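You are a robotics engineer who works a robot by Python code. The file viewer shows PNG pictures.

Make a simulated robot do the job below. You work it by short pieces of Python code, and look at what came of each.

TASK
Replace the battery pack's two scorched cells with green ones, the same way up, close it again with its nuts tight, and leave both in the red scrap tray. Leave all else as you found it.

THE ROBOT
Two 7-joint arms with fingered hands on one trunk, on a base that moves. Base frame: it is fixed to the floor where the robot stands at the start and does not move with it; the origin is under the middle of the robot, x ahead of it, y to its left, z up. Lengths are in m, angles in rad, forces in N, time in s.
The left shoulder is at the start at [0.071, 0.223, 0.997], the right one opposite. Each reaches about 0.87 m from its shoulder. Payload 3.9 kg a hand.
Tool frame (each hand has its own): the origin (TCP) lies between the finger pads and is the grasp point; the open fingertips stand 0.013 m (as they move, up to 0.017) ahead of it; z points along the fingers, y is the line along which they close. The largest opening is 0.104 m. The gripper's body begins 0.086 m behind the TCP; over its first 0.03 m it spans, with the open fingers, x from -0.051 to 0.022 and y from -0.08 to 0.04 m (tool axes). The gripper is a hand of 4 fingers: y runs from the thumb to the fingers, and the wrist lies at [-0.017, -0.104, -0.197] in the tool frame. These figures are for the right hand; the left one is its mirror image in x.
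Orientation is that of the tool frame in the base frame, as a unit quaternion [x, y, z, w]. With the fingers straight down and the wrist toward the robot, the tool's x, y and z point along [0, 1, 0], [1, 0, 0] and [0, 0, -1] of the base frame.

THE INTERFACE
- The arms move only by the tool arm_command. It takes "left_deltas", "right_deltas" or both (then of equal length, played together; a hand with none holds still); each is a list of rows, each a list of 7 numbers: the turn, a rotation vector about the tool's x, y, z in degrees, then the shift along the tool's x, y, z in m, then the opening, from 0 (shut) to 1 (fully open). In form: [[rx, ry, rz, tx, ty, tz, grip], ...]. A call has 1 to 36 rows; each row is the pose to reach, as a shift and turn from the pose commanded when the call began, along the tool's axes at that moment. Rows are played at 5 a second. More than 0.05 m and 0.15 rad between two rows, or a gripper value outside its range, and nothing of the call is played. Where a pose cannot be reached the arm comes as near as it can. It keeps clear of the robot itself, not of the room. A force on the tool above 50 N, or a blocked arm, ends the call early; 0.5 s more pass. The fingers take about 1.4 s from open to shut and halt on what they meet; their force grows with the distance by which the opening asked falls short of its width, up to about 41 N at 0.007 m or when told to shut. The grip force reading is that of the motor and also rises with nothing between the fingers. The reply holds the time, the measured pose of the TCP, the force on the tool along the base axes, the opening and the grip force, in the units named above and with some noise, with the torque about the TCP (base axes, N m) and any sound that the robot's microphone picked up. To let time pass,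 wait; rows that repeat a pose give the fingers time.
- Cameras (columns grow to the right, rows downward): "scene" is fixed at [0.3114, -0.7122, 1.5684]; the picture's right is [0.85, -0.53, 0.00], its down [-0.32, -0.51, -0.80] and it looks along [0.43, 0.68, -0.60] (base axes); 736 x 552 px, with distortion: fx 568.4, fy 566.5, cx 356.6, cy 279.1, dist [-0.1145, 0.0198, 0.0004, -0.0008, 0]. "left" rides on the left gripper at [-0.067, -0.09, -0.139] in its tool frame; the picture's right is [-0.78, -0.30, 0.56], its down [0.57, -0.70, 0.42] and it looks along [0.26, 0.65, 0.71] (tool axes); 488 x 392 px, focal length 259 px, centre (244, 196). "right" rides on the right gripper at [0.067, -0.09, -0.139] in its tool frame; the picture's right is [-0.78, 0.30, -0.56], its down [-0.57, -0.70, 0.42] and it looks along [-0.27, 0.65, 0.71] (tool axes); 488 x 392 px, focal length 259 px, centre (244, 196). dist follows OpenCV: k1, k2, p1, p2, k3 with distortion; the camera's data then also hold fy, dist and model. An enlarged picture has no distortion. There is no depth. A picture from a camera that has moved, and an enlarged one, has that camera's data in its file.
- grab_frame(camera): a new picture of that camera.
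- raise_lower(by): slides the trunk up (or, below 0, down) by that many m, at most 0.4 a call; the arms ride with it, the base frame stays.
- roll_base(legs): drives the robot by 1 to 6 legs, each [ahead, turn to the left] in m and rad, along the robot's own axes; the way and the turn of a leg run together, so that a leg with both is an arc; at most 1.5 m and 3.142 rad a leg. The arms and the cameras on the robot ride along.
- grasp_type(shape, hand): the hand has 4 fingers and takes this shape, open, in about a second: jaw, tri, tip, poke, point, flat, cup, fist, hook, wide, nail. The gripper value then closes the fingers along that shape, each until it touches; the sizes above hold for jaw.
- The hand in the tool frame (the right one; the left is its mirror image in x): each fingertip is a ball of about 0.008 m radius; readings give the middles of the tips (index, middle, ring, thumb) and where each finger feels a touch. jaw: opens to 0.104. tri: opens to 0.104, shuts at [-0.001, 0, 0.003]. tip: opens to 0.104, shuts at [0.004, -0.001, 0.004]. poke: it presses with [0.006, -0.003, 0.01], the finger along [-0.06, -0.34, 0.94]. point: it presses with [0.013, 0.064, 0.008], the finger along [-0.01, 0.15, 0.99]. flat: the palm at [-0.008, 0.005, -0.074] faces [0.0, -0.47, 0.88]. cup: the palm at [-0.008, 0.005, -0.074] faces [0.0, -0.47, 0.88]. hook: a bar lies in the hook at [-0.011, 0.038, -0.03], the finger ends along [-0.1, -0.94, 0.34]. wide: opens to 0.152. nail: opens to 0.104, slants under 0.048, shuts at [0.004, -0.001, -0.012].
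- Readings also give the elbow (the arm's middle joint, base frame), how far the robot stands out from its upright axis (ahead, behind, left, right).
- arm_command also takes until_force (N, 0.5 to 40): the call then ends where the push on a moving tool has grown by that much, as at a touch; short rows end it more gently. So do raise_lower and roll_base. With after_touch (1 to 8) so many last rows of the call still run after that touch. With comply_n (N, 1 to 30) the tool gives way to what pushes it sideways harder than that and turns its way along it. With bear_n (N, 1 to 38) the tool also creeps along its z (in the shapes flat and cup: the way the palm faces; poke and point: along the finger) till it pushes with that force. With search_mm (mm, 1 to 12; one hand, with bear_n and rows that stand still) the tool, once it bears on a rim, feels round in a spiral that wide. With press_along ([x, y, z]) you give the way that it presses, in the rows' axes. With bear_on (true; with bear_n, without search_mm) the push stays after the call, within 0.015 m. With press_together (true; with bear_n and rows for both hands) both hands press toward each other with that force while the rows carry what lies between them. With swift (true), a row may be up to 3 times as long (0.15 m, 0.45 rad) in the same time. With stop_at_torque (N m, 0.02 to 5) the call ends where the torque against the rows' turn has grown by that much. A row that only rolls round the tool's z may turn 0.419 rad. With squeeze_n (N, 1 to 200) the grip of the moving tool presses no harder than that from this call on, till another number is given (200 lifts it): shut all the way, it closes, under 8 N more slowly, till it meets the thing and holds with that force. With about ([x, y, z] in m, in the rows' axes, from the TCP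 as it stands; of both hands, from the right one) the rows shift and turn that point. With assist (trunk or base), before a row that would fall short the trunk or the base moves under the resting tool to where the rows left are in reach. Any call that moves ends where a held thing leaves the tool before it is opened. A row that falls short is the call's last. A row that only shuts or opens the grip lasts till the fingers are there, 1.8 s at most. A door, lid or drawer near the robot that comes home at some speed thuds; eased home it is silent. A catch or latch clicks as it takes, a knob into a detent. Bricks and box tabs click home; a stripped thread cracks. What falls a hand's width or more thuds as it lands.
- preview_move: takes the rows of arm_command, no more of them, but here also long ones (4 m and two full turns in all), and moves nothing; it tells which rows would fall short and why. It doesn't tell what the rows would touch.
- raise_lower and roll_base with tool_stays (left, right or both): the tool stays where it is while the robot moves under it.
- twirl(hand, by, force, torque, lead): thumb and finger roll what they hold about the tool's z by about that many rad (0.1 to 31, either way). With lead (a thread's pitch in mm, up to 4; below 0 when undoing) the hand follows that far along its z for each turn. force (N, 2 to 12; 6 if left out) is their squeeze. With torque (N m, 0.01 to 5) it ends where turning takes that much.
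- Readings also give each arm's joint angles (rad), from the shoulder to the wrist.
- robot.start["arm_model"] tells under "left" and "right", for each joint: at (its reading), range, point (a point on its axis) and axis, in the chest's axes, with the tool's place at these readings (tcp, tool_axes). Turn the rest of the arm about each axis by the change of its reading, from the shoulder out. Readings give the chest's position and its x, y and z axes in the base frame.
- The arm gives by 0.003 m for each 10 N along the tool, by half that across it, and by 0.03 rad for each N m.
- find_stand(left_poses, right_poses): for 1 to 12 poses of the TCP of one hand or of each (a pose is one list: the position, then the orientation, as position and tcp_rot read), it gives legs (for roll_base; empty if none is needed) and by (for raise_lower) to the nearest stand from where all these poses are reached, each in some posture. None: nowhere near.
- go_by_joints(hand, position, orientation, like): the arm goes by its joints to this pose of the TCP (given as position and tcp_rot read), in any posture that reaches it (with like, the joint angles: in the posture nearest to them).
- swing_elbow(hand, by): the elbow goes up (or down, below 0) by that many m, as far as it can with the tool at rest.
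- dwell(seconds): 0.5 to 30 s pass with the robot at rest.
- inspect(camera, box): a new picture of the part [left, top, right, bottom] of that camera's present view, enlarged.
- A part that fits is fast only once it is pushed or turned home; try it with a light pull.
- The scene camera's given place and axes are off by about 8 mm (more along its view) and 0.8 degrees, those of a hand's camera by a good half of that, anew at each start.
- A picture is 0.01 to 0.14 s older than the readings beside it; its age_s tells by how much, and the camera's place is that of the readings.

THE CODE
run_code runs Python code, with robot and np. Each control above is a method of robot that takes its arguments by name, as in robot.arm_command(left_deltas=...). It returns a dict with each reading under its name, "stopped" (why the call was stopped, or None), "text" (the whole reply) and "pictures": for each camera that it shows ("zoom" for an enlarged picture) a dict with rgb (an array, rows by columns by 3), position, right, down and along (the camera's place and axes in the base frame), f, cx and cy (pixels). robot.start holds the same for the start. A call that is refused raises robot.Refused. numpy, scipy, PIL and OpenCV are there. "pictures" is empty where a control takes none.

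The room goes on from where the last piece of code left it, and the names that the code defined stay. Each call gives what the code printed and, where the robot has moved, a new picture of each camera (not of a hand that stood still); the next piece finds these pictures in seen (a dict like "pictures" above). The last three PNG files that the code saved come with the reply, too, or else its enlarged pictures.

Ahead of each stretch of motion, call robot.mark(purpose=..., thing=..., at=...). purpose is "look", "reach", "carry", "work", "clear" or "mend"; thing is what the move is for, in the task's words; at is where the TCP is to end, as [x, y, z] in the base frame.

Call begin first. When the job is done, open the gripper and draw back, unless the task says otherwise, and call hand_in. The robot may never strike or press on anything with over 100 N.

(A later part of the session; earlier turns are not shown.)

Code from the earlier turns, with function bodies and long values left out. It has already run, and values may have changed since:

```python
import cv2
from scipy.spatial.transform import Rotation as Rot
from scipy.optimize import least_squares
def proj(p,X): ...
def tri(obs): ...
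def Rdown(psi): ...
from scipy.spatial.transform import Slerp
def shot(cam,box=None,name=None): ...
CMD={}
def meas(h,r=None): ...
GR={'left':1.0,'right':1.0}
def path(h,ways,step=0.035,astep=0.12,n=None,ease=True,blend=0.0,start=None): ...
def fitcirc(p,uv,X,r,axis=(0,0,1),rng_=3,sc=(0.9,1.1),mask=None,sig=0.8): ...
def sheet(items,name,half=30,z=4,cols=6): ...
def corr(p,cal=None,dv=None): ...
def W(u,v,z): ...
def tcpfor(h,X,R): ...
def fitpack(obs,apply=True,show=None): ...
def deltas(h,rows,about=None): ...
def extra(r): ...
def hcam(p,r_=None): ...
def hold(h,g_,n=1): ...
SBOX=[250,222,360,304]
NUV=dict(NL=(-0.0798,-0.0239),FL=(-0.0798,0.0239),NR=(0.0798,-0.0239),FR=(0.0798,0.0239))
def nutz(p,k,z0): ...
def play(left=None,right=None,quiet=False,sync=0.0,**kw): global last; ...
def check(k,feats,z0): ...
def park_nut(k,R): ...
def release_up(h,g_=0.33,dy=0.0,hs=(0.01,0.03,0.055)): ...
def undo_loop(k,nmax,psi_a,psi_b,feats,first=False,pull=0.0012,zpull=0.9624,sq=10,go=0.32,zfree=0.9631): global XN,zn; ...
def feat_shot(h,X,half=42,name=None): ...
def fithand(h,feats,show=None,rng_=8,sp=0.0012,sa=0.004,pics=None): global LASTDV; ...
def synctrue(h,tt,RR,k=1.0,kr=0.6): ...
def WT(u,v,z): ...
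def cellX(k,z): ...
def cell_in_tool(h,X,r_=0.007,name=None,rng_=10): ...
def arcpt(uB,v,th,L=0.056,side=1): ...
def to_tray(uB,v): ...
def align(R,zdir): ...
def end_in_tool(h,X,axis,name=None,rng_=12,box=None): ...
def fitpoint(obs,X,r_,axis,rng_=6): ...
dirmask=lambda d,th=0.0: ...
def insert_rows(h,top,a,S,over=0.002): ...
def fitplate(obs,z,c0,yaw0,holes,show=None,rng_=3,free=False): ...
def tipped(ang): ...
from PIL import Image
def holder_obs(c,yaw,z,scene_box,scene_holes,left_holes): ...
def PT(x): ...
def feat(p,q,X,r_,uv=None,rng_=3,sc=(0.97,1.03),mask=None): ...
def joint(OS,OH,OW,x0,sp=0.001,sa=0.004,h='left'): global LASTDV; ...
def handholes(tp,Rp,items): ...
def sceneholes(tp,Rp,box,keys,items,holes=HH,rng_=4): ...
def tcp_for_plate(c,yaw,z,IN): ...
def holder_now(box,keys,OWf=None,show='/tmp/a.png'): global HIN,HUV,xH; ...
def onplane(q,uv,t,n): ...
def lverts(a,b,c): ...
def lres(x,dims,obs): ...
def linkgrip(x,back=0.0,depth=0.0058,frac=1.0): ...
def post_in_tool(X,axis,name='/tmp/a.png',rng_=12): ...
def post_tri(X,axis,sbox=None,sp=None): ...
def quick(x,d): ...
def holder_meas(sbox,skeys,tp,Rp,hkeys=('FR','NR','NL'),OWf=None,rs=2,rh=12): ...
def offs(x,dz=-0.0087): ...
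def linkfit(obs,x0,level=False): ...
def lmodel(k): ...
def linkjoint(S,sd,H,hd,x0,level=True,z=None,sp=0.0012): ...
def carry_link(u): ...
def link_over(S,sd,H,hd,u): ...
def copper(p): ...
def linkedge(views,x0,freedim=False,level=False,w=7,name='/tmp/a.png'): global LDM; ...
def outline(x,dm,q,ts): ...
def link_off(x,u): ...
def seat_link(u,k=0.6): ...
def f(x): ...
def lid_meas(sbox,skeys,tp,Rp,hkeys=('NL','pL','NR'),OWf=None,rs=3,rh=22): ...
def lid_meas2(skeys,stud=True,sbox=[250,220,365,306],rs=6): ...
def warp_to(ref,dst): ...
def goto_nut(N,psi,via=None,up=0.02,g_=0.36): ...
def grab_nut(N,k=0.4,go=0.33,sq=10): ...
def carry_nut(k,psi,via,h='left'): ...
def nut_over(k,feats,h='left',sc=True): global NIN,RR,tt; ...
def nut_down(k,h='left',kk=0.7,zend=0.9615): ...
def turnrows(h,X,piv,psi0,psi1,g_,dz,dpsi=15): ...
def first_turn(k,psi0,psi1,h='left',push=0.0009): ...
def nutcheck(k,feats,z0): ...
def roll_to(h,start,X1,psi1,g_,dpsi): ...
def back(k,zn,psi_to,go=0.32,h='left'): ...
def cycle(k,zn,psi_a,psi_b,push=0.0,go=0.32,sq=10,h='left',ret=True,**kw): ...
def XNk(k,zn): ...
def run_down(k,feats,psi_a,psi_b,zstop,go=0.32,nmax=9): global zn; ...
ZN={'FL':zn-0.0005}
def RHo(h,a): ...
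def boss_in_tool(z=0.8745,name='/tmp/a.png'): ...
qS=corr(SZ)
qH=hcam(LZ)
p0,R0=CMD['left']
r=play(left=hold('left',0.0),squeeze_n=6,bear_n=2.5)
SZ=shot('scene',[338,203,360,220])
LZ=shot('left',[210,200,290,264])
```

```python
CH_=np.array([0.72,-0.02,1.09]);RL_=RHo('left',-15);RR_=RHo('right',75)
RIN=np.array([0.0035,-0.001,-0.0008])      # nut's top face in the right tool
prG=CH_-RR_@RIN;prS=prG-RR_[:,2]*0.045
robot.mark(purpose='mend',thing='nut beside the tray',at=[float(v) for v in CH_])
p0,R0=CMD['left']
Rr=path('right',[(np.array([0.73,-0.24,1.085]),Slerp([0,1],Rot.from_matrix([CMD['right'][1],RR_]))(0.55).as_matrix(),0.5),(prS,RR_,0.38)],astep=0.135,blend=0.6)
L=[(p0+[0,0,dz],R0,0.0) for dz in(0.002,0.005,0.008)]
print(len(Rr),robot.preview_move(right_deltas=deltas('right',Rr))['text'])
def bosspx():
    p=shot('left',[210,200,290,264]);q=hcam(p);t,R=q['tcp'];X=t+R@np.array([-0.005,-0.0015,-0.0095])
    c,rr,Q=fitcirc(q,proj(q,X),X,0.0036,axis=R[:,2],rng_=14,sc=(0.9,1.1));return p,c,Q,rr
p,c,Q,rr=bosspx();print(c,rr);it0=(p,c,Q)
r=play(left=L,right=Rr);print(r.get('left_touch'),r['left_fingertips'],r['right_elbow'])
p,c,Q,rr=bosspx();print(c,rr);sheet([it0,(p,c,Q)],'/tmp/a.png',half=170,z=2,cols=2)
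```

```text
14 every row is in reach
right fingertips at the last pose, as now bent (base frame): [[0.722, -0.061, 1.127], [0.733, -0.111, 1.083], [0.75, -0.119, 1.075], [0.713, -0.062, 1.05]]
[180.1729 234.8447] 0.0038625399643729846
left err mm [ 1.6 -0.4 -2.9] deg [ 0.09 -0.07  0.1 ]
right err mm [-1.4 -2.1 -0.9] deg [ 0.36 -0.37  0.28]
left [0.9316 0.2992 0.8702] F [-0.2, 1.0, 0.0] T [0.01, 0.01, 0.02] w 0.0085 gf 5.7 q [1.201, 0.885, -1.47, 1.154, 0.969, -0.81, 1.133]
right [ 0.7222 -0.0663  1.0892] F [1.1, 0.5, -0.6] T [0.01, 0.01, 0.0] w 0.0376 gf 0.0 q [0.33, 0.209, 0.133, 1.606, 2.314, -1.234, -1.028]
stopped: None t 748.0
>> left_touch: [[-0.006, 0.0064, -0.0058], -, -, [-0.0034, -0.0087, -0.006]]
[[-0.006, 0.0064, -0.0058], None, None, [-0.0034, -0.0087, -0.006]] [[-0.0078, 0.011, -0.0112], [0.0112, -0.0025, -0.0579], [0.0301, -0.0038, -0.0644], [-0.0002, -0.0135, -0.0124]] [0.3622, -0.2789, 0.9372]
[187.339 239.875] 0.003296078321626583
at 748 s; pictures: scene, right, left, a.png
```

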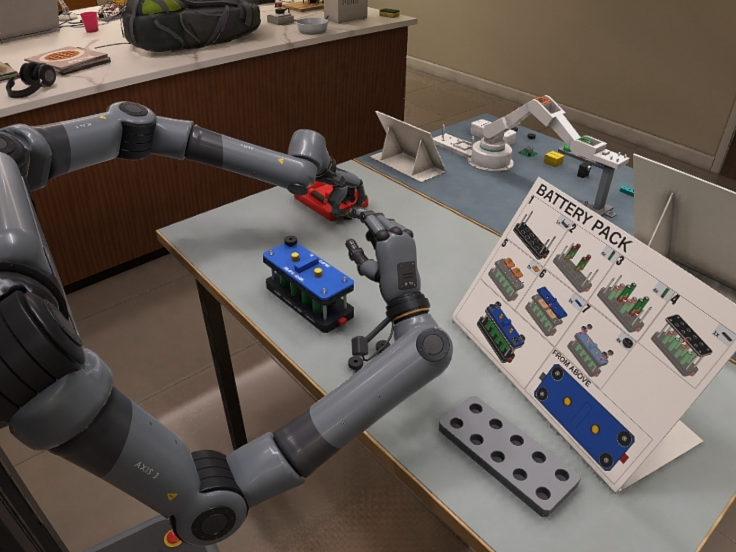

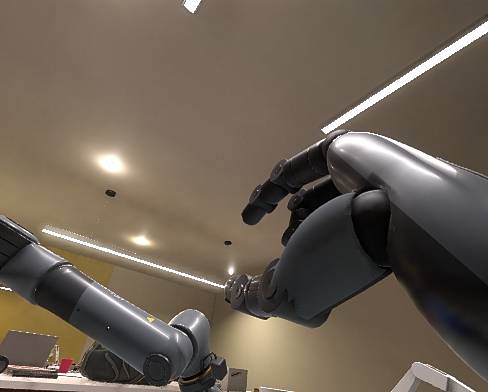

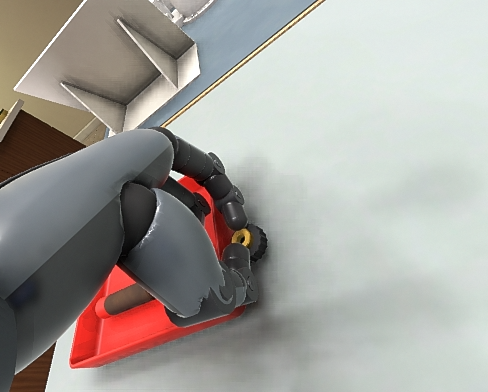

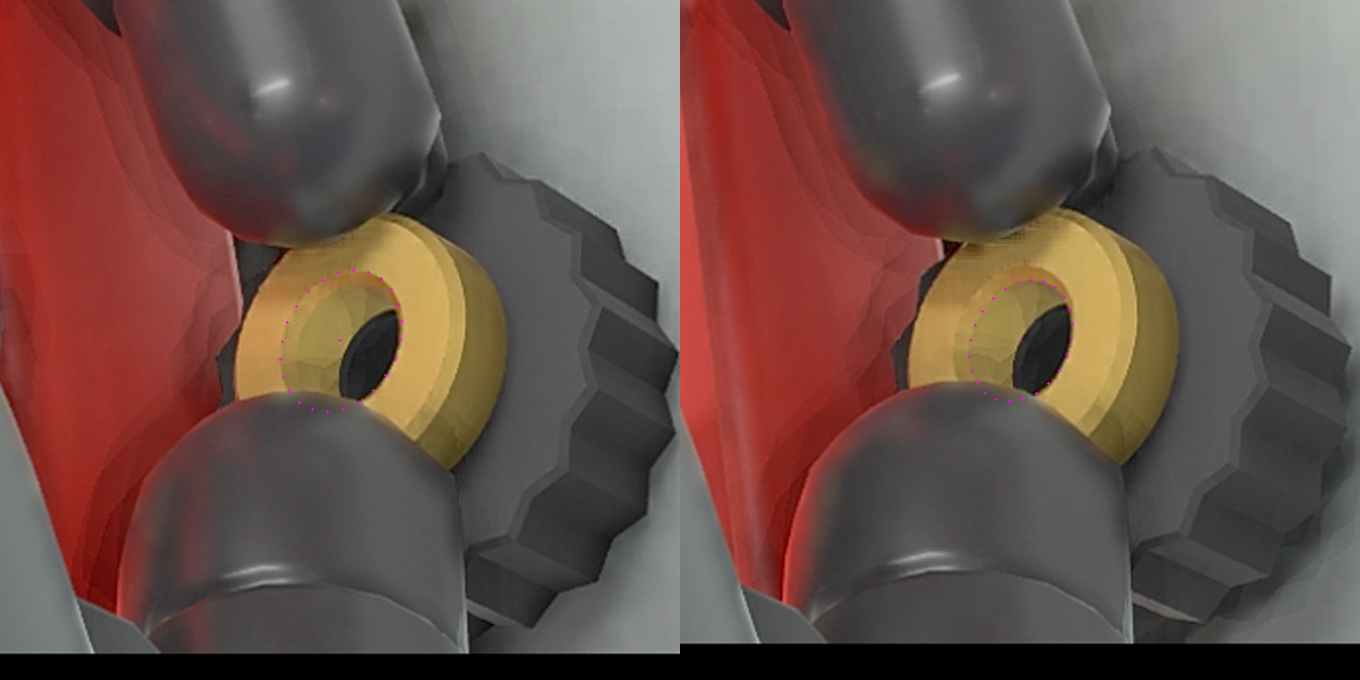

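```python
pa=shot('left',[210,200,290,264])
r=robot.dwell(seconds=1.0);last=r;print(r.get('left_touch'),r['left_fingertips'],r['left_gripper_force'],r['left_gripper_width'])
pb=shot('left',[210,200,290,264])
def shift(pa,pb,box):
    a=cv2.cvtColor(pa['rgb'],cv2.COLOR_RGB2GRAY).astype(np.float32);b=cv2.cvtColor(pb['rgb'],cv2.COLOR_RGB2GRAY).astype(np.float32)
    l,t,r_,b_=box;m=cv2.matchTemplate(b[t-15:b_+15,l-15:r_+15],a[t:b_,l:r_],cv2.TM_CCOEFF_NORMED);m=cv2.resize(m,None,fx=8,fy=8,interpolation=cv2.INTER_CUBIC)
    y,x=np.unravel_index(m.argmax(),m.shape);return (x+0.5)/8-0.5-15,(y+0.5)/8-0.5-15
print('nut shift px',shift(pa,pb,(200,190,320,290)))
Image.fromarray(np.hstack([pa['rgb'],pb['rgb']])).save('/tmp/a.png')
```

```text
[[-0.0052, 0.0058, -0.0062], None, None, [-0.0031, -0.0086, -0.0059]] [[-0.0078, 0.011, -0.0112], [0.0112, -0.0025, -0.0579], [0.0301, -0.0038, -0.0644], [-0.0002, -0.0135, -0.0124]] 5.9 0.0085
nut shift px (np.float64(-0.0625), np.float64(0.0625))
at 749 s; pictures: scene, a.png
```

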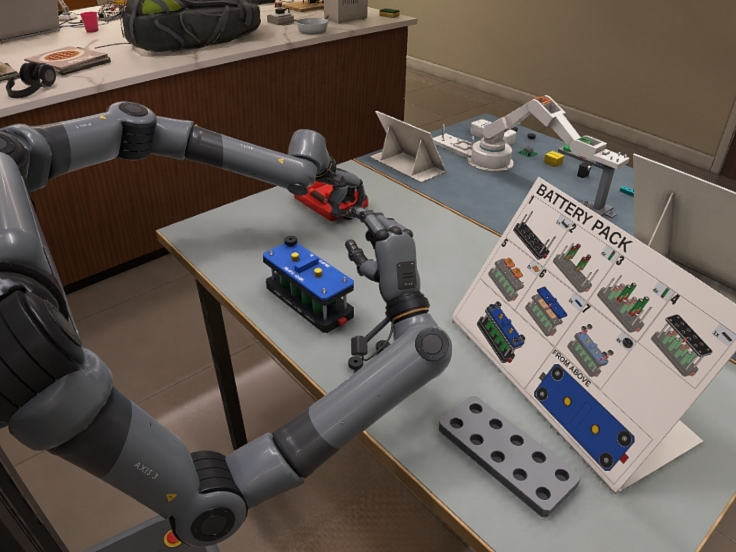

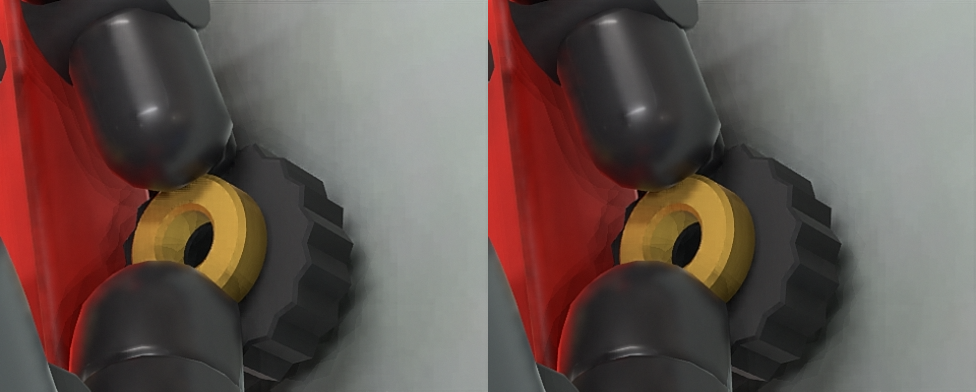

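```python
LNIN=np.array([-0.0047,-0.0015,0.0047])
plG=CH_-RL_@LNIN
p0,R0=CMD['left'];sl=Slerp([0,1],Rot.from_matrix([R0,RL_]))
L=[(p0+[0,-0.001,0.008],R0,0.0)]
L+=path('left',[(p0+[-0.004,-0.008,0.06],sl(0.05).as_matrix(),0.0),(np.array([0.85,0.2,1.04]),sl(0.45).as_matrix(),0.0),(plG+[0.008,0.05,0.003],sl(0.93).as_matrix(),0.0),(plG,RL_,0.0)],step=0.032,astep=0.12,blend=0.8,start=L[-1][:2])
print(len(L),robot.preview_move(left_deltas=deltas('left',L))['text'])
r=play(left=L)
if r['stopped']:CMD['left']=meas('left')
print(r.get('left_touch'),r['left_fingertips'])
pb=shot('left',[210,200,290,264],'/tmp/a.png');PR=shot('right',[150,170,310,330],'/tmp/b.png');PS=shot('scene',[315,190,395,270],'/tmp/c.png')
```

```text
18 every row is in reach
left fingertips at the last pose, as now bent (base frame): [[0.733, -0.003, 1.088], [0.716, 0.043, 1.073], [0.709, 0.05, 1.056], [0.707, -0.001, 1.087]]
left err mm [-0.   0.8 -2. ] deg [-0.23  0.06  0.03]
left [ 0.7202 -0.0145  1.0831] F [0.7, 0.1, 0.4] T [0.0, -0.02, 0.0] w 0.0083 gf 6.0 q [0.468, 0.941, -0.737, 2.175, 0.653, -0.314, 2.149]
stopped: None t 753.1
>> left_touch: [[-0.0065, 0.0051, -0.0061], -, -, [-0.0042, -0.0093, -0.005]]
[[-0.0065, 0.0051, -0.0061], None, None, [-0.0042, -0.0093, -0.005]] [[-0.0078, 0.011, -0.0112], [0.0109, -0.0024, -0.0577], [0.0301, -0.0038, -0.0644], [-0.0004, -0.0142, -0.0128]]
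at 753 s; pictures: scene, left, a.png, b.png, c.png
```

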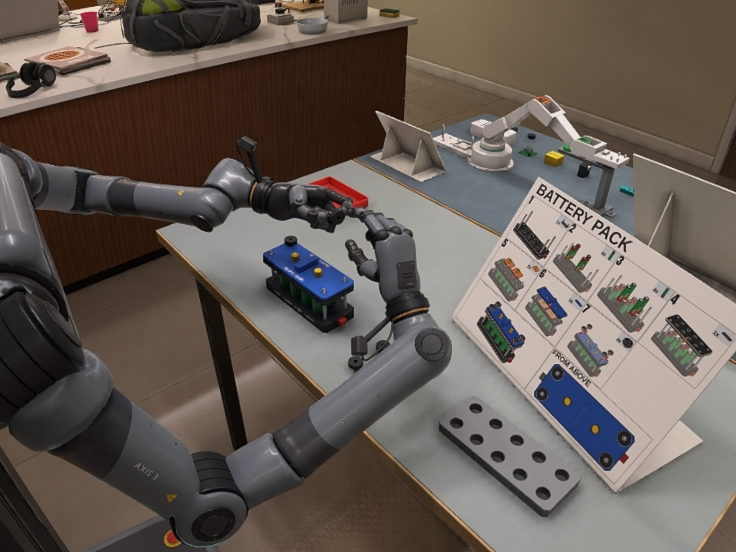

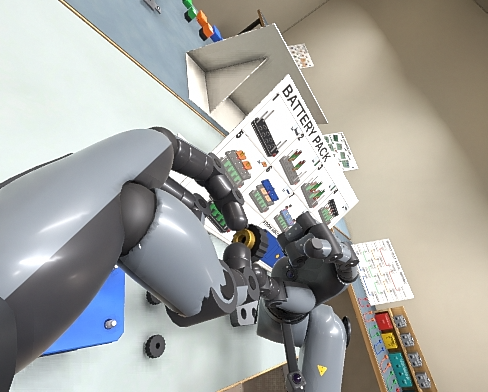

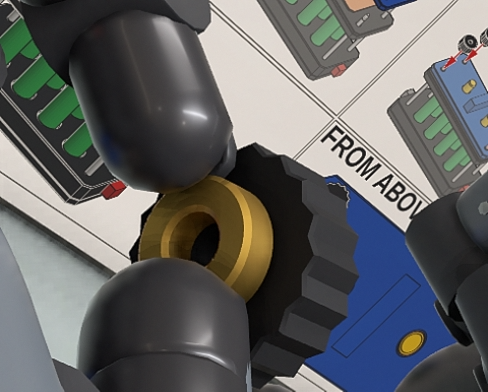

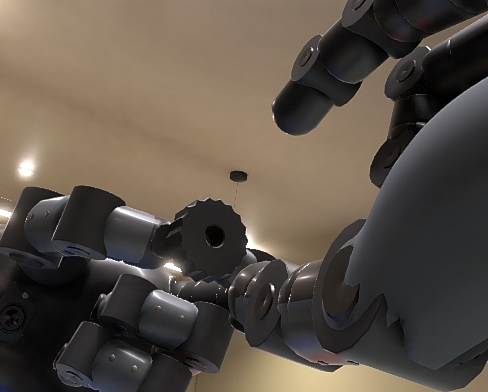

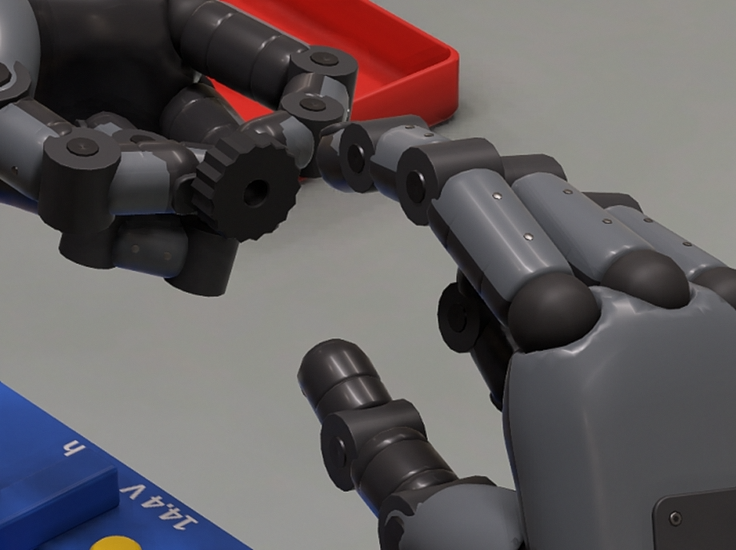

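```python
PS2=shot('scene',[330,205,356,230]);Image.fromarray((255*(PS2['rgb']/255.)**0.5).astype(np.uint8)).save('/tmp/a.png')
PR2=shot('right',[198,232,258,280]);Image.fromarray((255*(PR2['rgb']/255.)**0.55).astype(np.uint8)).resize((976,784),Image.BICUBIC).save('/tmp/b.png')
X,e=tri([(corr(PS),(257,192)),(hcam(PR),(214,236))]);print(X,e);tR,RRr=hcam(PR)['tcp'];print((RRr.T@(X-tR)*1000).round(1));pm,Rm=meas('left');print((Rm.T@(X-pm)*1000).round(1))
```

```text
[ 0.7194 -0.0203  1.0891] [0.0003121075245395609, 0.0003121075245393423]
[ 1.8 -1.6 45.3]
[-5.6 -2.3  5.9]
at 753 s; pictures: a.png, b.png
```

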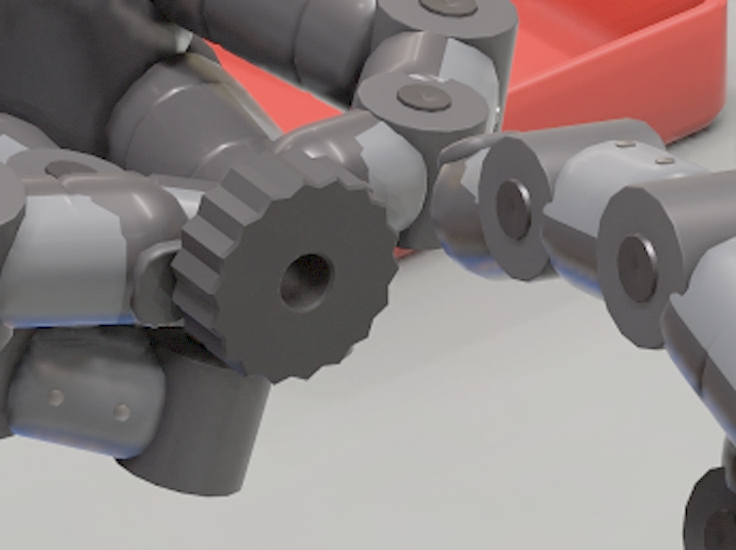

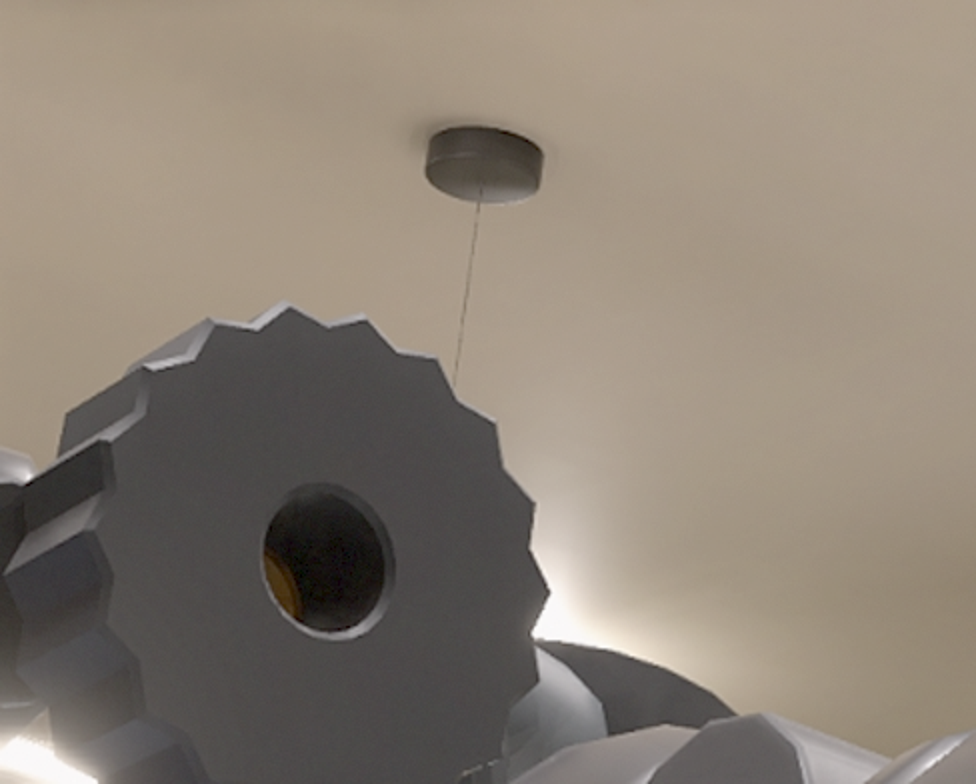

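```python
qR=hcam(PR2);qS=corr(PS2)
tipsR=np.array([(150,370),(213,325),(288,308),(365,320),(437,359),(495,422),(534,505),(548,593),(537,680),(110,441),(97,530),(105,627),(145,715)])/2
tipsS=[(398,262),(390,305),(308,378),(275,382),(246,372),(226,358),(215,332)]
def nrm(a):return Rot.from_rotvec([a[0],0,a[1]]).apply([0,-1.,0])
def f(y):
    n=nrm(y[3:5]);o=[]
    for q,T,c in((qR,tipsR,np.array([329,562])/2),(qS,tipsS,(307,283))):
        w=1 if q is qR else 0.4
        for uv in T:o.append(w*(np.linalg.norm(onplane(q,uv,y[:3],n)-y[:3])-y[5])*1000)
        o+=list((proj(q,y[:3])-c)*np.linalg.norm(y[:3]-q['position'])/q['f']*1000*(2 if q is qR else 0.7))
    return o
s=least_squares(f,np.r_[X,0,0,0.012],x_scale=[1e-3]*3+[0.02,0.02,1e-3]);XNUT=s.x[:3];NN=nrm(s.x[3:5]);print(s.x,np.degrees(s.x[3:5]),NN,s.fun.round(2))
tR,RRr=qR['tcp'];print('in right tool',(RRr.T@(XNUT-tR)*1000).round(1),RRr.T@NN,'tcp-cmd',((tR-CMD['right'][0])*1000).round(1))
```

```text
[ 0.7193 -0.0206  1.0889 -0.0236  0.0186  0.0125] [-1.3517  1.0661] [ 0.0186 -0.9995  0.0236] [ 0.16  0.04 -0.05 -0.05  0.02  0.03 -0.03 -0.06 -0.01  0.05 -0.18  0.04  0.09 -0.06 -0.01 -0.05  0.14 -0.05 -0.07 -0.11  0.04 -0.   -0.05 -0.05]
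in right tool [ 1.9 -1.8 45. ] [-0.0088  0.0283 -0.9996] tcp-cmd [-1.9 -1.4  0.1]
at 753 s; pictures: none, as the robot has not moved
```

```python
RIN=np.array([0.0033,-0.0008,-0.0010])
synctrue('right',tR,RRr,0.55,0.0)
prG=XNUT-RR_@RIN
robot.mark(purpose='mend',thing='nut beside the tray',at=[float(v) for v in prG])
rows=[(prG-RR_[:,2]*d,RR_,g_) for d,g_ in((0.036,0.38),(0.022,0.36),(0.011,0.35),(0.004,0.34),(0.0,0.34))]
r=play(right=rows);print(r.get('right_touch'),r.get('left_touch'))
PR3=shot('right',[190,190,300,290]);Image.fromarray((255*(PR3['rgb']/255.)**0.6).astype(np.uint8)).resize((976,784),Image.BICUBIC).save('/tmp/b.png')
PS3=shot('scene',[315,195,365,240]);Image.fromarray((255*(PS3['rgb']/255.)**0.5).astype(np.uint8)).save('/tmp/a.png')
q=hcam(PR3);c,rr,Q=fitcirc(q,proj(q,XNUT),XNUT,0.0033,axis=NN,rng_=14,sc=(0.97,1.05));P=onplane(q,c,XNUT,NN);t,R=q['tcp'];print(c,rr,'in tool',(R.T@(P-t)*1000).round(1))
```

```text
right err mm [ 1.3 -0.2 -0.7] deg [ 0.1  -0.38  0.15]
right [ 0.724  -0.0198  1.0882] F [0.0, 0.3, -0.1] T [-0.01, -0.03, -0.01] w 0.034 gf 0.1 q [0.344, 0.197, 0.026, 1.606, 2.318, -1.143, -1.094]
stopped: None t 754.4
>> left_touch: [[-0.0062, 0.0068, -0.0068], -, -, [-0.0033, -0.0089, -0.0045]]
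None [[-0.0062, 0.0068, -0.0068], None, None, [-0.0033, -0.0089, -0.0045]]
[265.3703 227.0017] 0.0033086813078208616 in tool [ 3.4 -1.  -1.1]
at 754 s; pictures: scene, right, b.png, a.png
```

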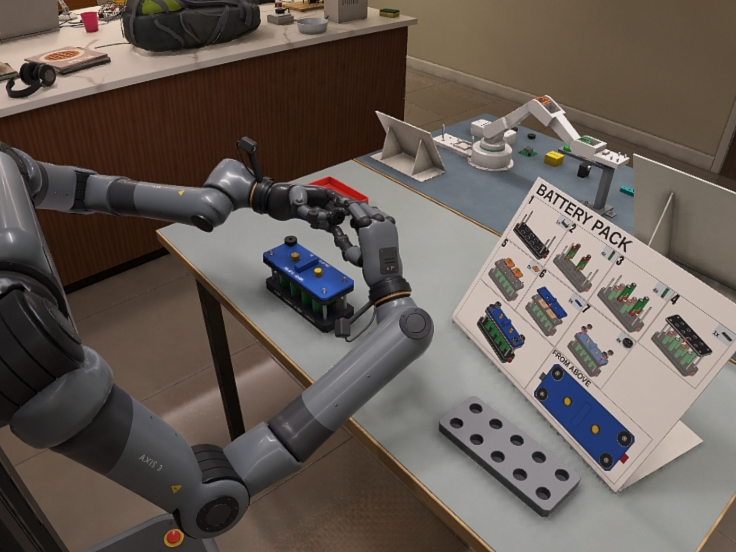

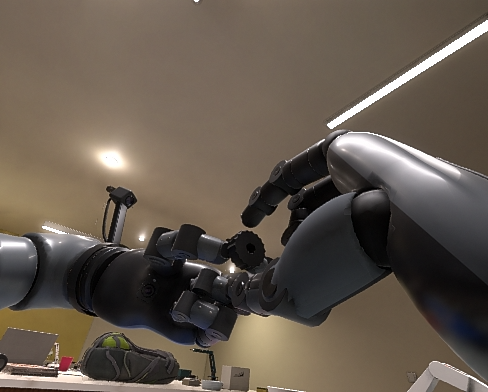

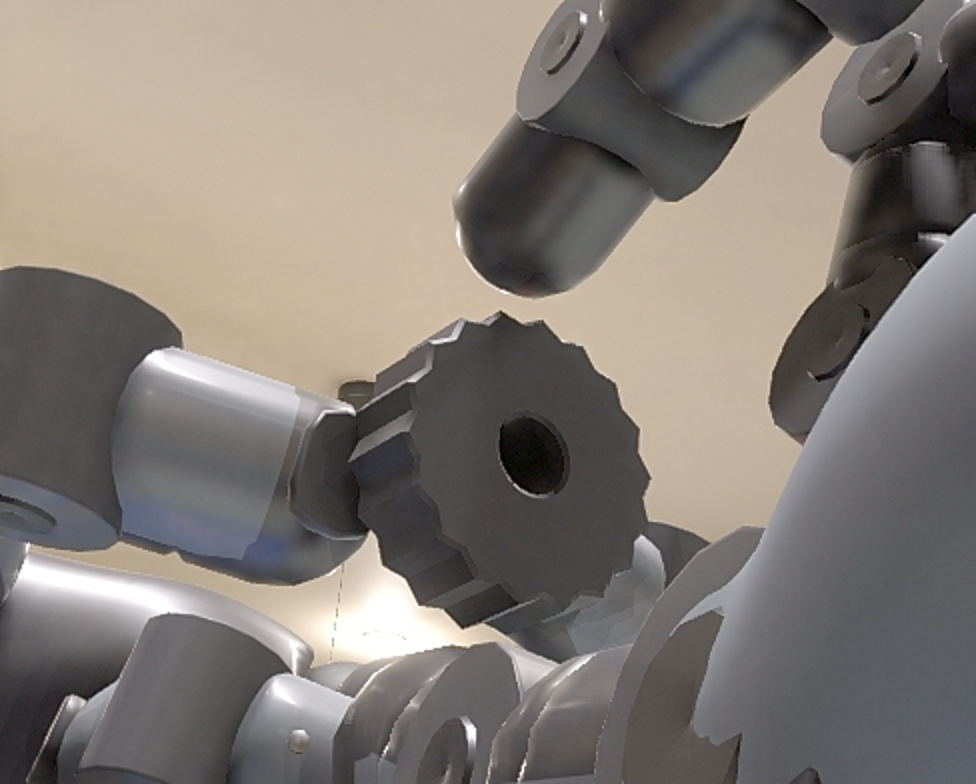

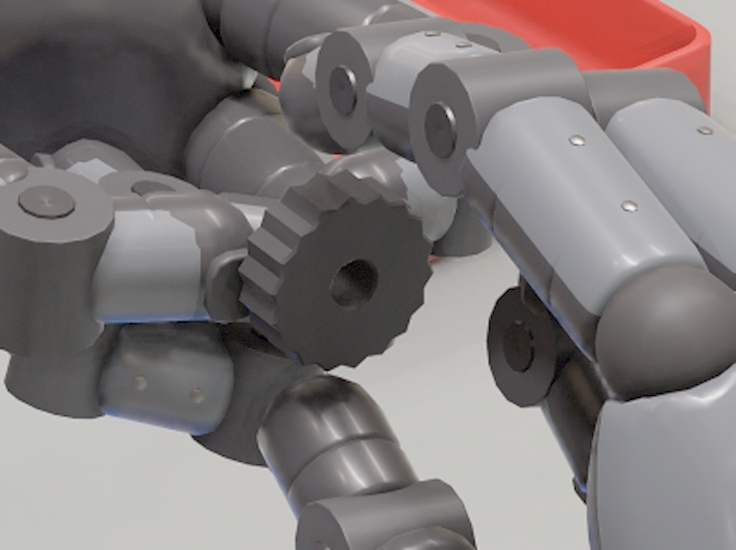

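```python
r=play(right=hold('right',0.05),squeeze_n=7.5);print(r.get('right_touch'),r['right_fingertips'],r.get('left_touch'),r['left_gripper_force'])
PR3=shot('right',[190,190,300,290]);Image.fromarray((255*(PR3['rgb']/255.)**0.6).astype(np.uint8)).resize((976,784),Image.BICUBIC).save('/tmp/b.png')
PS3=shot('scene',[315,195,365,240]);Image.fromarray((255*(PS3['rgb']/255.)**0.5).astype(np.uint8)).save('/tmp/a.png')
```

```text
right err mm [ 1.1 -0.3 -0.8] deg [ 0.11 -0.3   0.23]
right [ 0.7238 -0.0199  1.0881] F [-0.1, 0.9, -0.5] T [0.04, 0.02, -0.01] w 0.0203 gf 7.7 q [0.344, 0.197, 0.026, 1.607, 2.316, -1.143, -1.093]
stopped: None t 755.5
>> left_mean force: [0.22, -0.25, 0.47]
>> left_touch: [[-0.0065, 0.0058, -0.0049], -, -, [-0.0037, -0.0097, -0.005]]
>> right_mean force: [-0.18, 0.31, 0.03]
>> right_touch: [[0.0074, 0.0105, 0.0045], -, -, [-0.0004, -0.0115, 0.0027]]
[[0.0074, 0.0105, 0.0045], None, None, [-0.0004, -0.0115, 0.0027]] [[0.0077, 0.0158, 0.0039], [-0.0114, -0.0027, -0.051], [-0.0306, -0.0069, -0.0584], [-0.0006, -0.0198, 0.0031]] [[-0.0065, 0.0058, -0.0049], None, None, [-0.0037, -0.0097, -0.005]] 6.2
at 756 s; pictures: scene, right, b.png, a.png
```

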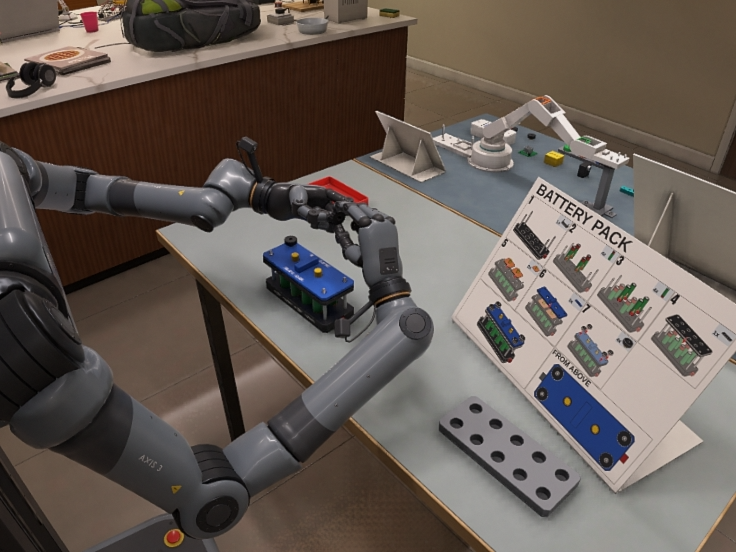

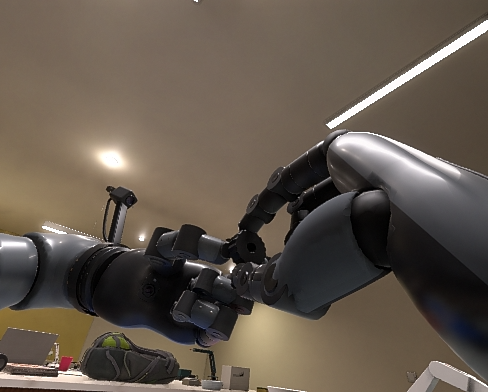

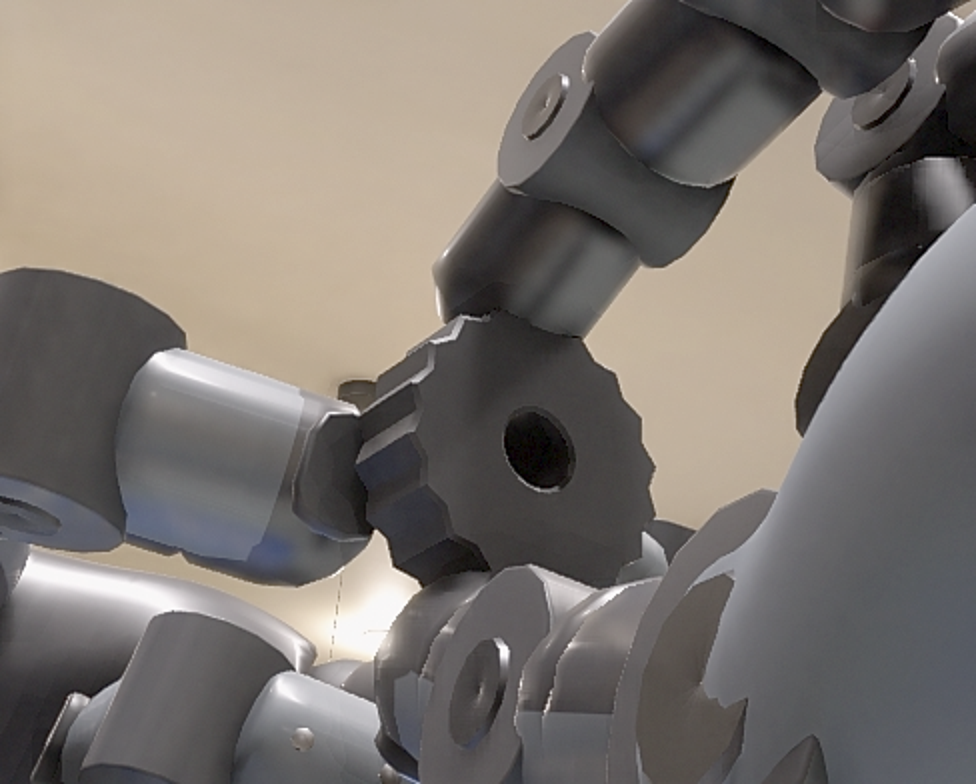

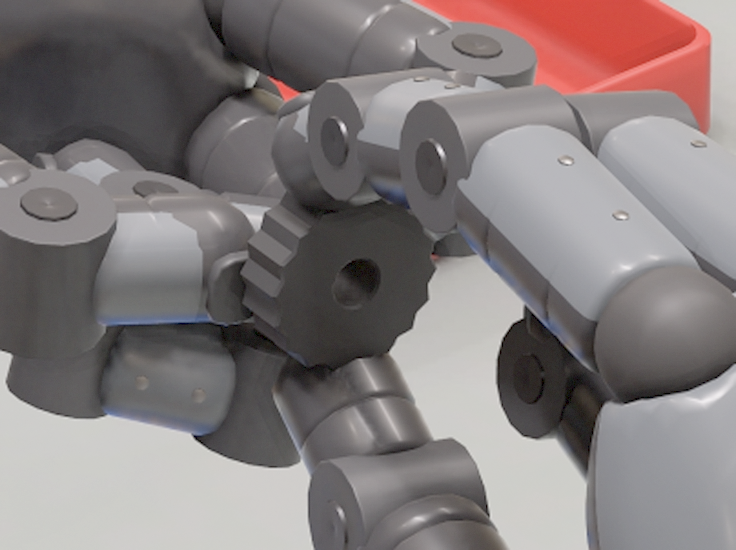

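```python
s=shot('scene',SBOX,'/tmp/a.png');fitpack([(s,{f:None for f in('sNL','sNR','sFR','pR','pL')})]);ZN['FL']=nutz(s,'FL',0.959)[2];print(ZN)
NIN=np.array([0.0037,-0.0008,-0.0011])
Rt=Rdown(145);pT=W(*NUV['FR'],0.9715)-Rt@NIN
sl=Slerp([0,1],Rot.from_matrix([CMD['right'][1],Rt]))
RrowsFR=path('right',[(np.array([0.732,-0.025,1.06]),sl(0.5).as_matrix(),None),(pT+[0,0,0.03],sl(0.93).as_matrix(),None),(pT+[0,0,0.005],Rt,None)],astep=0.125,blend=0.8)+[(pT,Rt,0.05)]
tst=[(tcpfor('right',W(*NUV['FR'],0.957),Rdown(a)),Rdown(a),0.05) for a in (145,120,90,60,30,10,-10,-20,-30,-40)]
print(len(RrowsFR),robot.preview_move(right_deltas=deltas('right',RrowsFR+tst))['text'])
```

```text
pack [0.7006 0.0687 9.4265] moved mm [ 0.1 -0.1] deg -0.11 res [-0.  -0.   0.1 -0.  -0.   0.  -0.   0.   0.  -0. ]
{'FL': np.float64(0.9590889446745577)}
18 right hand would fall short: row 28 (row 28: the arm would meet the other arm; short by 0.001 m and 0.209 rad; the last pose is in reach with the trunk moved by -0.05 m; with assist the robot looks for a place from which the rows are in reach)
right fingertips at the last pose, as now bent (base frame): [[0.753, -0.013, 0.956], [0.726, -0.015, 1.01], [0.711, -0.027, 1.018], [0.721, 0.003, 0.957]]
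at 756 s; pictures: scene, a.png
```

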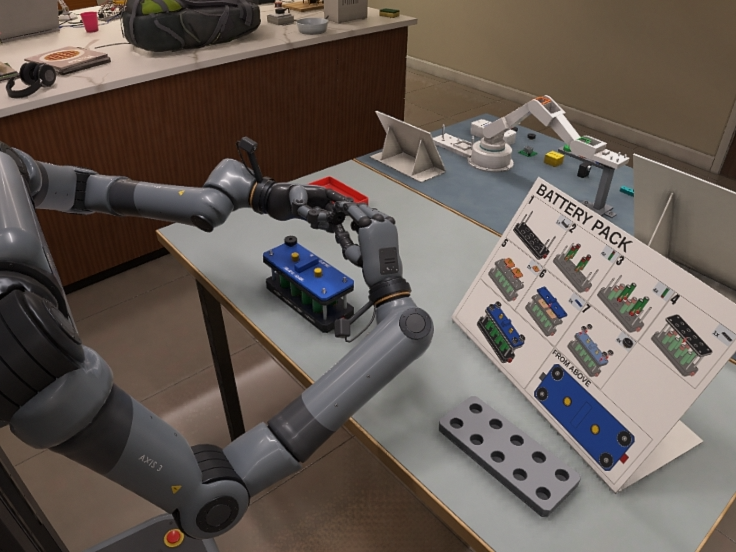

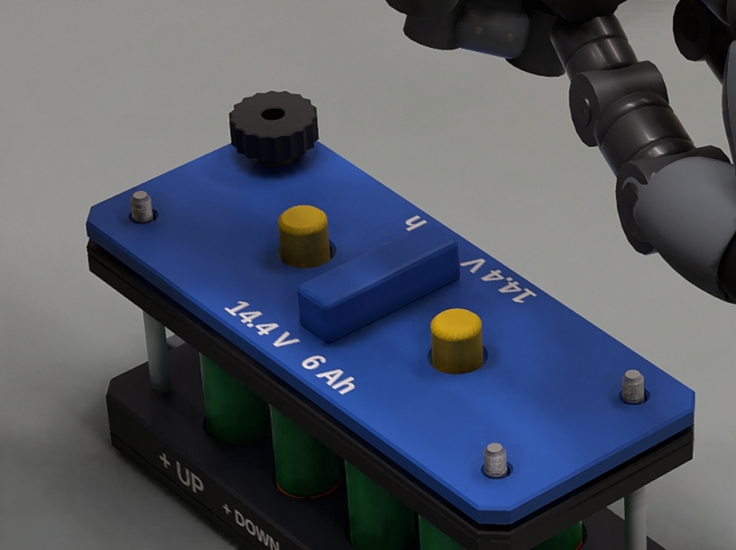

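```python
p0,R0=CMD['left'];stand=np.array([0.72,0.27,1.04])
robot.mark(purpose='clear',thing='nut',at=[float(v) for v in stand])
r=play(left=[(p0,R0,0.16),(p0-R0[:,2]*0.008,R0,0.16),(p0-R0[:,2]*0.03,R0,0.16)],quiet=True);print(r.get('right_touch'),r['right_gripper_width'],r['stopped'])
assert r.get('right_touch')
robot.mark(purpose='carry',thing='nut',at=[float(v) for v in pT-[0,0,0.008]])
p0,R0=CMD['left'];sl=Slerp([0,1],Rot.from_matrix([R0,Rdown(0)]))
L=path('left',[(np.array([0.72,0.12,1.085]),sl(0.15).as_matrix(),0.3),(stand,Rdown(0),0.4)],step=0.04,astep=0.135,blend=0.6)
Rr=hold('right',0.05,2)+RrowsFR
print(len(L),robot.preview_move(left_deltas=deltas('left',L+[L[-1]]*(len(Rr)-len(L))),right_deltas=deltas('right',Rr))['text'])
r=play(left=L,right=Rr,squeeze_n=10)
if r['stopped']:CMD['right']=meas('right');CMD['left']=meas('left')
print(r.get('right_touch'))
```

```text
>> right_touch: [[0.0075, 0.0107, 0.0042], -, -, [-0.0002, -0.0122, 0.0031]]
[[0.0075, 0.0107, 0.0042], None, None, [-0.0002, -0.0122, 0.0031]] 0.019 None
14 left hand would fall short: row 8, 9, 10, 11, 12, 13, 14, 15, 16, 17, 18, 19, 20 (row 8: joint 3, 7 at its end (1 is at the shoulder); short by 0.013 m and 0.122 rad; another posture of the arm reaches the last pose; with assist the robot looks for a place from which the rows are in reach)
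left fingertips at the last pose, as now bent (base frame): [[0.736, 0.262, 1.049], [0.717, 0.282, 1.084], [0.714, 0.301, 1.092], [0.704, 0.271, 1.051]]
right fingertips at the last pose, as now bent (base frame): [[0.722, 0.0, 0.965], [0.747, 0.006, 1.027], [0.76, 0.02, 1.034], [0.755, -0.012, 0.967]]
left err mm [  3.1 -90.2  24.7] deg [-46.65   6.09   5.84]
right err mm [ -8.8 -20.3  97.4] deg [ 50.75  35.25 -35.11]
left [0.7231 0.1798 1.0647] F [-0.6, -0.8, -0.7] T [0.04, -0.02, 0.03] w 0.0348 gf 0.1 q [2.155, 1.628, -2.532, 1.981, -0.223, 0.291, 3.03]
right [ 0.73   -0.0229  1.0678] F [-1.3, 0.1, -0.7] T [-0.02, 0.02, 0.04] w 0.0173 gf 10.0 q [0.733, 0.387, -0.089, 1.297, 2.189, -1.583, -1.169]
stopped: None t 759.8
>> left hand out of reach, approached as far as the arm can: row 8 (row 8: joint 3, 7 at its end (1 is at the shoulder); short by 0.013 m and 0.105 rad)
>> right_touch: [[0.0074, 0.0121, 0.0037], -, -, [0.0011, -0.0119, 0.003]]
[[0.0074, 0.0121, 0.0037], None, None, [0.0011, -0.0119, 0.003]]
at 760 s; pictures: scene, right, left
```

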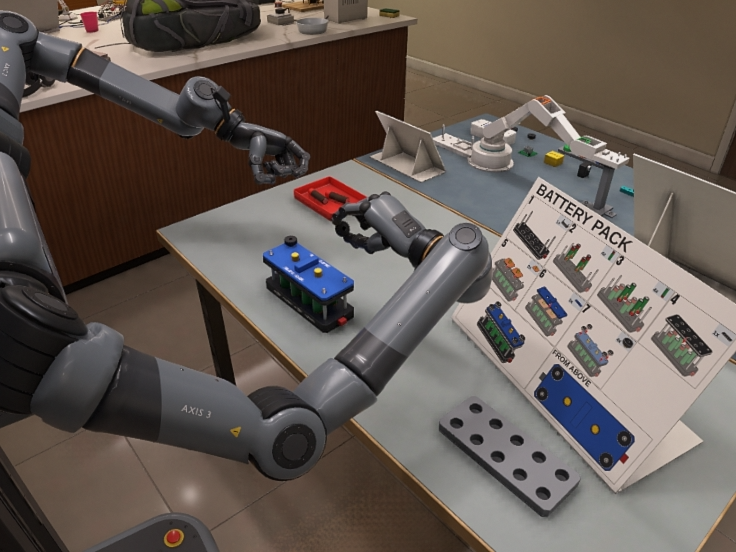

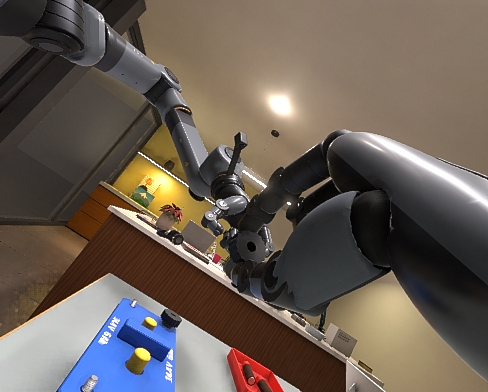

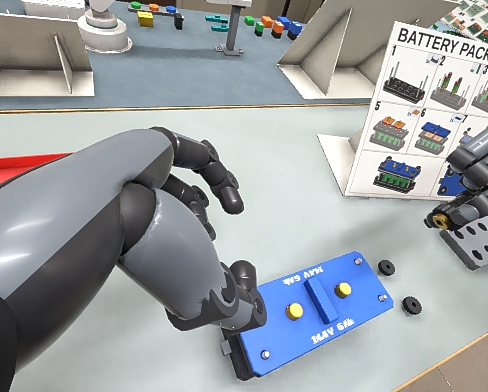

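```python
print(r['text'][-900:])
pm,Rm=meas('right');print([(i,round(np.linalg.norm(x[0]-pm)*1000,1),round(np.degrees(Rot.from_matrix(x[1]@Rm.T).magnitude()),1)) for i,x in enumerate(Rr)][5:11])
print(robot.preview_move(left_deltas=[[0,0,0,0,0,0,0.3]],right_deltas=[[0,0,0,0,0,0,0.05]])['text'])
for h in('left','right'):
    pm,Rm=meas(h);print([(pm+Rm@np.array(t)).round(4) for t in r[h+'_fingertips']])
PR3=shot('right',[190,190,300,290]);Image.fromarray((255*(PR3['rgb']/255.)**0.6).astype(np.uint8)).resize((976,784),Image.BICUBIC).save('/tmp/b.png')
```

```text
3, -0.0229, 1.0678]
right_tcp_rot: [-0.121, 0.854, 0.501, -0.064]
right_ft_force: [-1.3, 0.1, -0.7]
right_wrist_torque: [-0.02, 0.02, 0.04]
right_gripper_width: 0.0173
right_gripper_force: 10.0
right_shape: tip
right_fingertips: [[0.0077, 0.0158, 0.0039], [-0.0106, -0.0016, -0.0569], [-0.0301, -0.0045, -0.0643], [-0.0011, -0.0178, 0.0032]]
right_touch: [[0.0074, 0.0121, 0.0037], -, -, [0.0011, -0.0119, 0.003]]
right_joint angles: [0.733, 0.387, -0.089, 1.297, 2.189, -1.583, -1.169]
right_elbow: [0.4662, -0.2998, 1.0201]
left joints allow a turn about the tool's z of: [6.283, 0.0]
right joints allow a turn about the tool's z of: [4.363, -0.873]
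trunk travel left (down, up): [-0.645, 0.295]
robot x, y, heading: [0.1635, 0.003, 0.001]
stands out: [0.692, 0.235, 0.547, 0.368]
chest position: [0.168, 0.0006, 1.1922]
chest axes: [[1.0, 0.0015, -0.0001], [-0.0015, 1.0, 0.0], [0.0001, 0.0, 1.0]]
[(5, np.float64(8.7), np.float64(13.6)), (6, np.float64(4.9), np.float64(6.8)), (7, np.float64(1.3), np.float64(0.3)), (8, np.float64(2.9), np.float64(6.8)), (9, np.float64(7.0), np.float64(13.6)), (10, np.float64(13.2), np.float64(20.4))]
every row is in reach
left fingertips at the last pose, as now bent (base frame): [[0.748, 0.182, 1.076], [0.718, 0.22, 1.089], [0.714, 0.239, 1.082], [0.696, 0.188, 1.078]]
right fingertips at the last pose, as now bent (base frame): [[0.718, -0.014, 1.08], [0.753, -0.069, 1.094], [0.774, -0.071, 1.096], [0.732, -0.029, 1.051]]
[array([0.7498, 0.1832, 1.0757]), array([0.72  , 0.2201, 1.0884]), array([0.7152, 0.2397, 1.0812]), array([0.6983, 0.1877, 1.0773])]
[array([ 0.7194, -0.0143,  1.0796]), array([ 0.7536, -0.0686,  1.0944]), array([ 0.7745, -0.0709,  1.0957]), array([ 0.7329, -0.0282,  1.0507])]
at 760 s; pictures: scene, b.png
```

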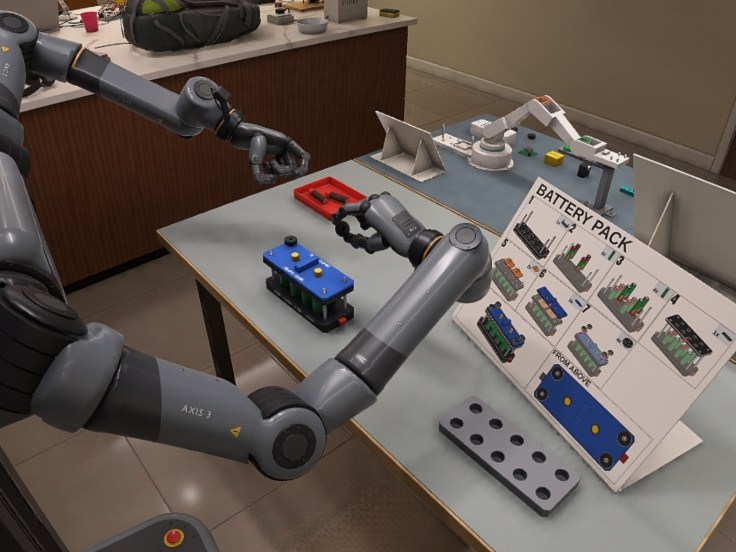

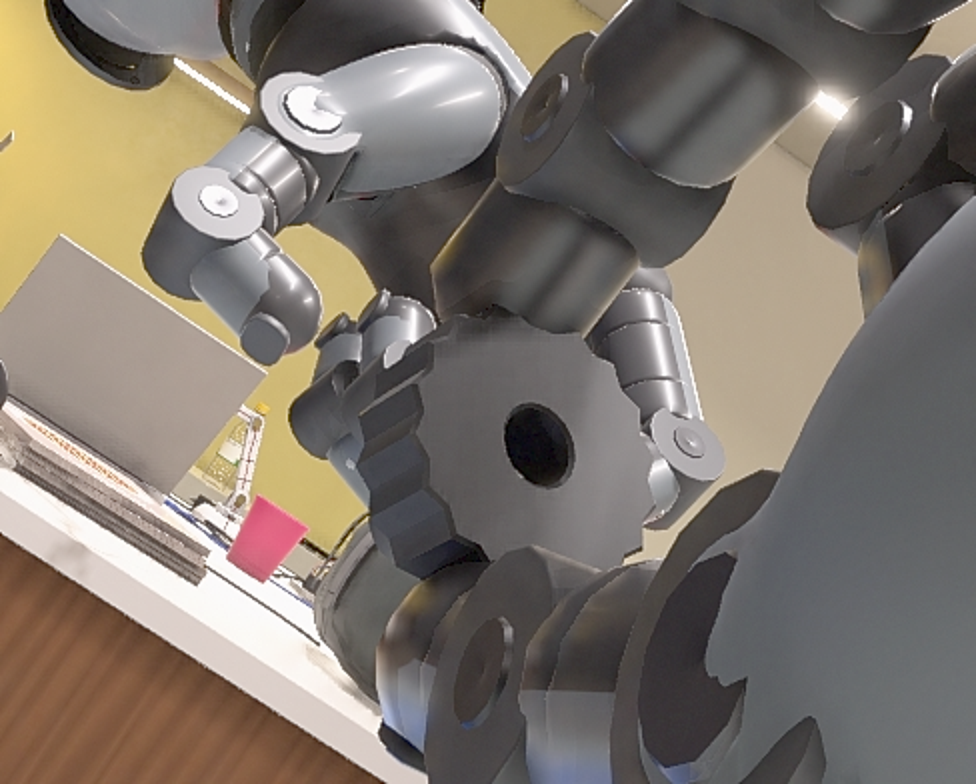

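```python
CMD['right']=Rr[7][:2];GR['right']=0.05
robot.mark(purpose='mend',thing='left arm posture',at=[float(v) for v in stand])
stand=np.array([0.72,0.27,1.03]);Rs=Rdown(0)
r=robot.go_by_joints(hand='left',position=[float(v) for v in stand],orientation=[float(v) for v in Rot.from_matrix(Rs).as_quat()],like=[1.4,1.55,-1.6,2.2,0.9,-1.05,1.4]);last=r
CMD['left']=(stand,Rs);GR['left']=0.34;print(r['time_s'],r['left_position'],r['left_joint angles'],r['stopped'],r['right_position'],r.get('right_touch'))
rows=Rr[8:]
pv=robot.preview_move(right_deltas=deltas('right',rows))['text'];print(pv)
assert pv.startswith('every')
robot.mark(purpose='carry',thing='nut',at=[float(v) for v in pT-[0,0,0.008]])
r=play(right=rows);print(r.get('right_touch'))
s=shot('scene',[300,245,380,305],'/tmp/b.png')
```

```text
762.2 [0.7207, 0.2693, 1.0295] [1.421, 1.703, -1.511, 2.292, 1.086, -0.929, 1.133] None [0.7302, -0.023, 1.0677] [[0.0067, 0.0117, 0.004], None, None, [0.0006, -0.0119, 0.0033]]
every row is in reach
right fingertips at the last pose, as now bent (base frame): [[0.722, 0.0, 0.965], [0.747, 0.006, 1.027], [0.76, 0.02, 1.034], [0.754, -0.013, 0.967]]
right err mm [ 2.1  1.7 -0.6] deg [ 0.47 -0.4   0.03]
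right [ 0.7409 -0.0009  0.9698] F [0.0, 0.9, 0.2] T [-0.01, 0.01, 0.0] w 0.0188 gf 9.8 q [1.265, 0.386, -0.819, 1.075, 1.796, -1.838, -1.574]
stopped: None t 765.2
>> right_touch: [[0.0069, 0.0107, 0.0041], -, -, [0.0004, -0.0124, 0.0028]]
[[0.0069, 0.0107, 0.0041], None, None, [0.0004, -0.0124, 0.0028]]
at 765 s; pictures: scene, right, left, b.png
```

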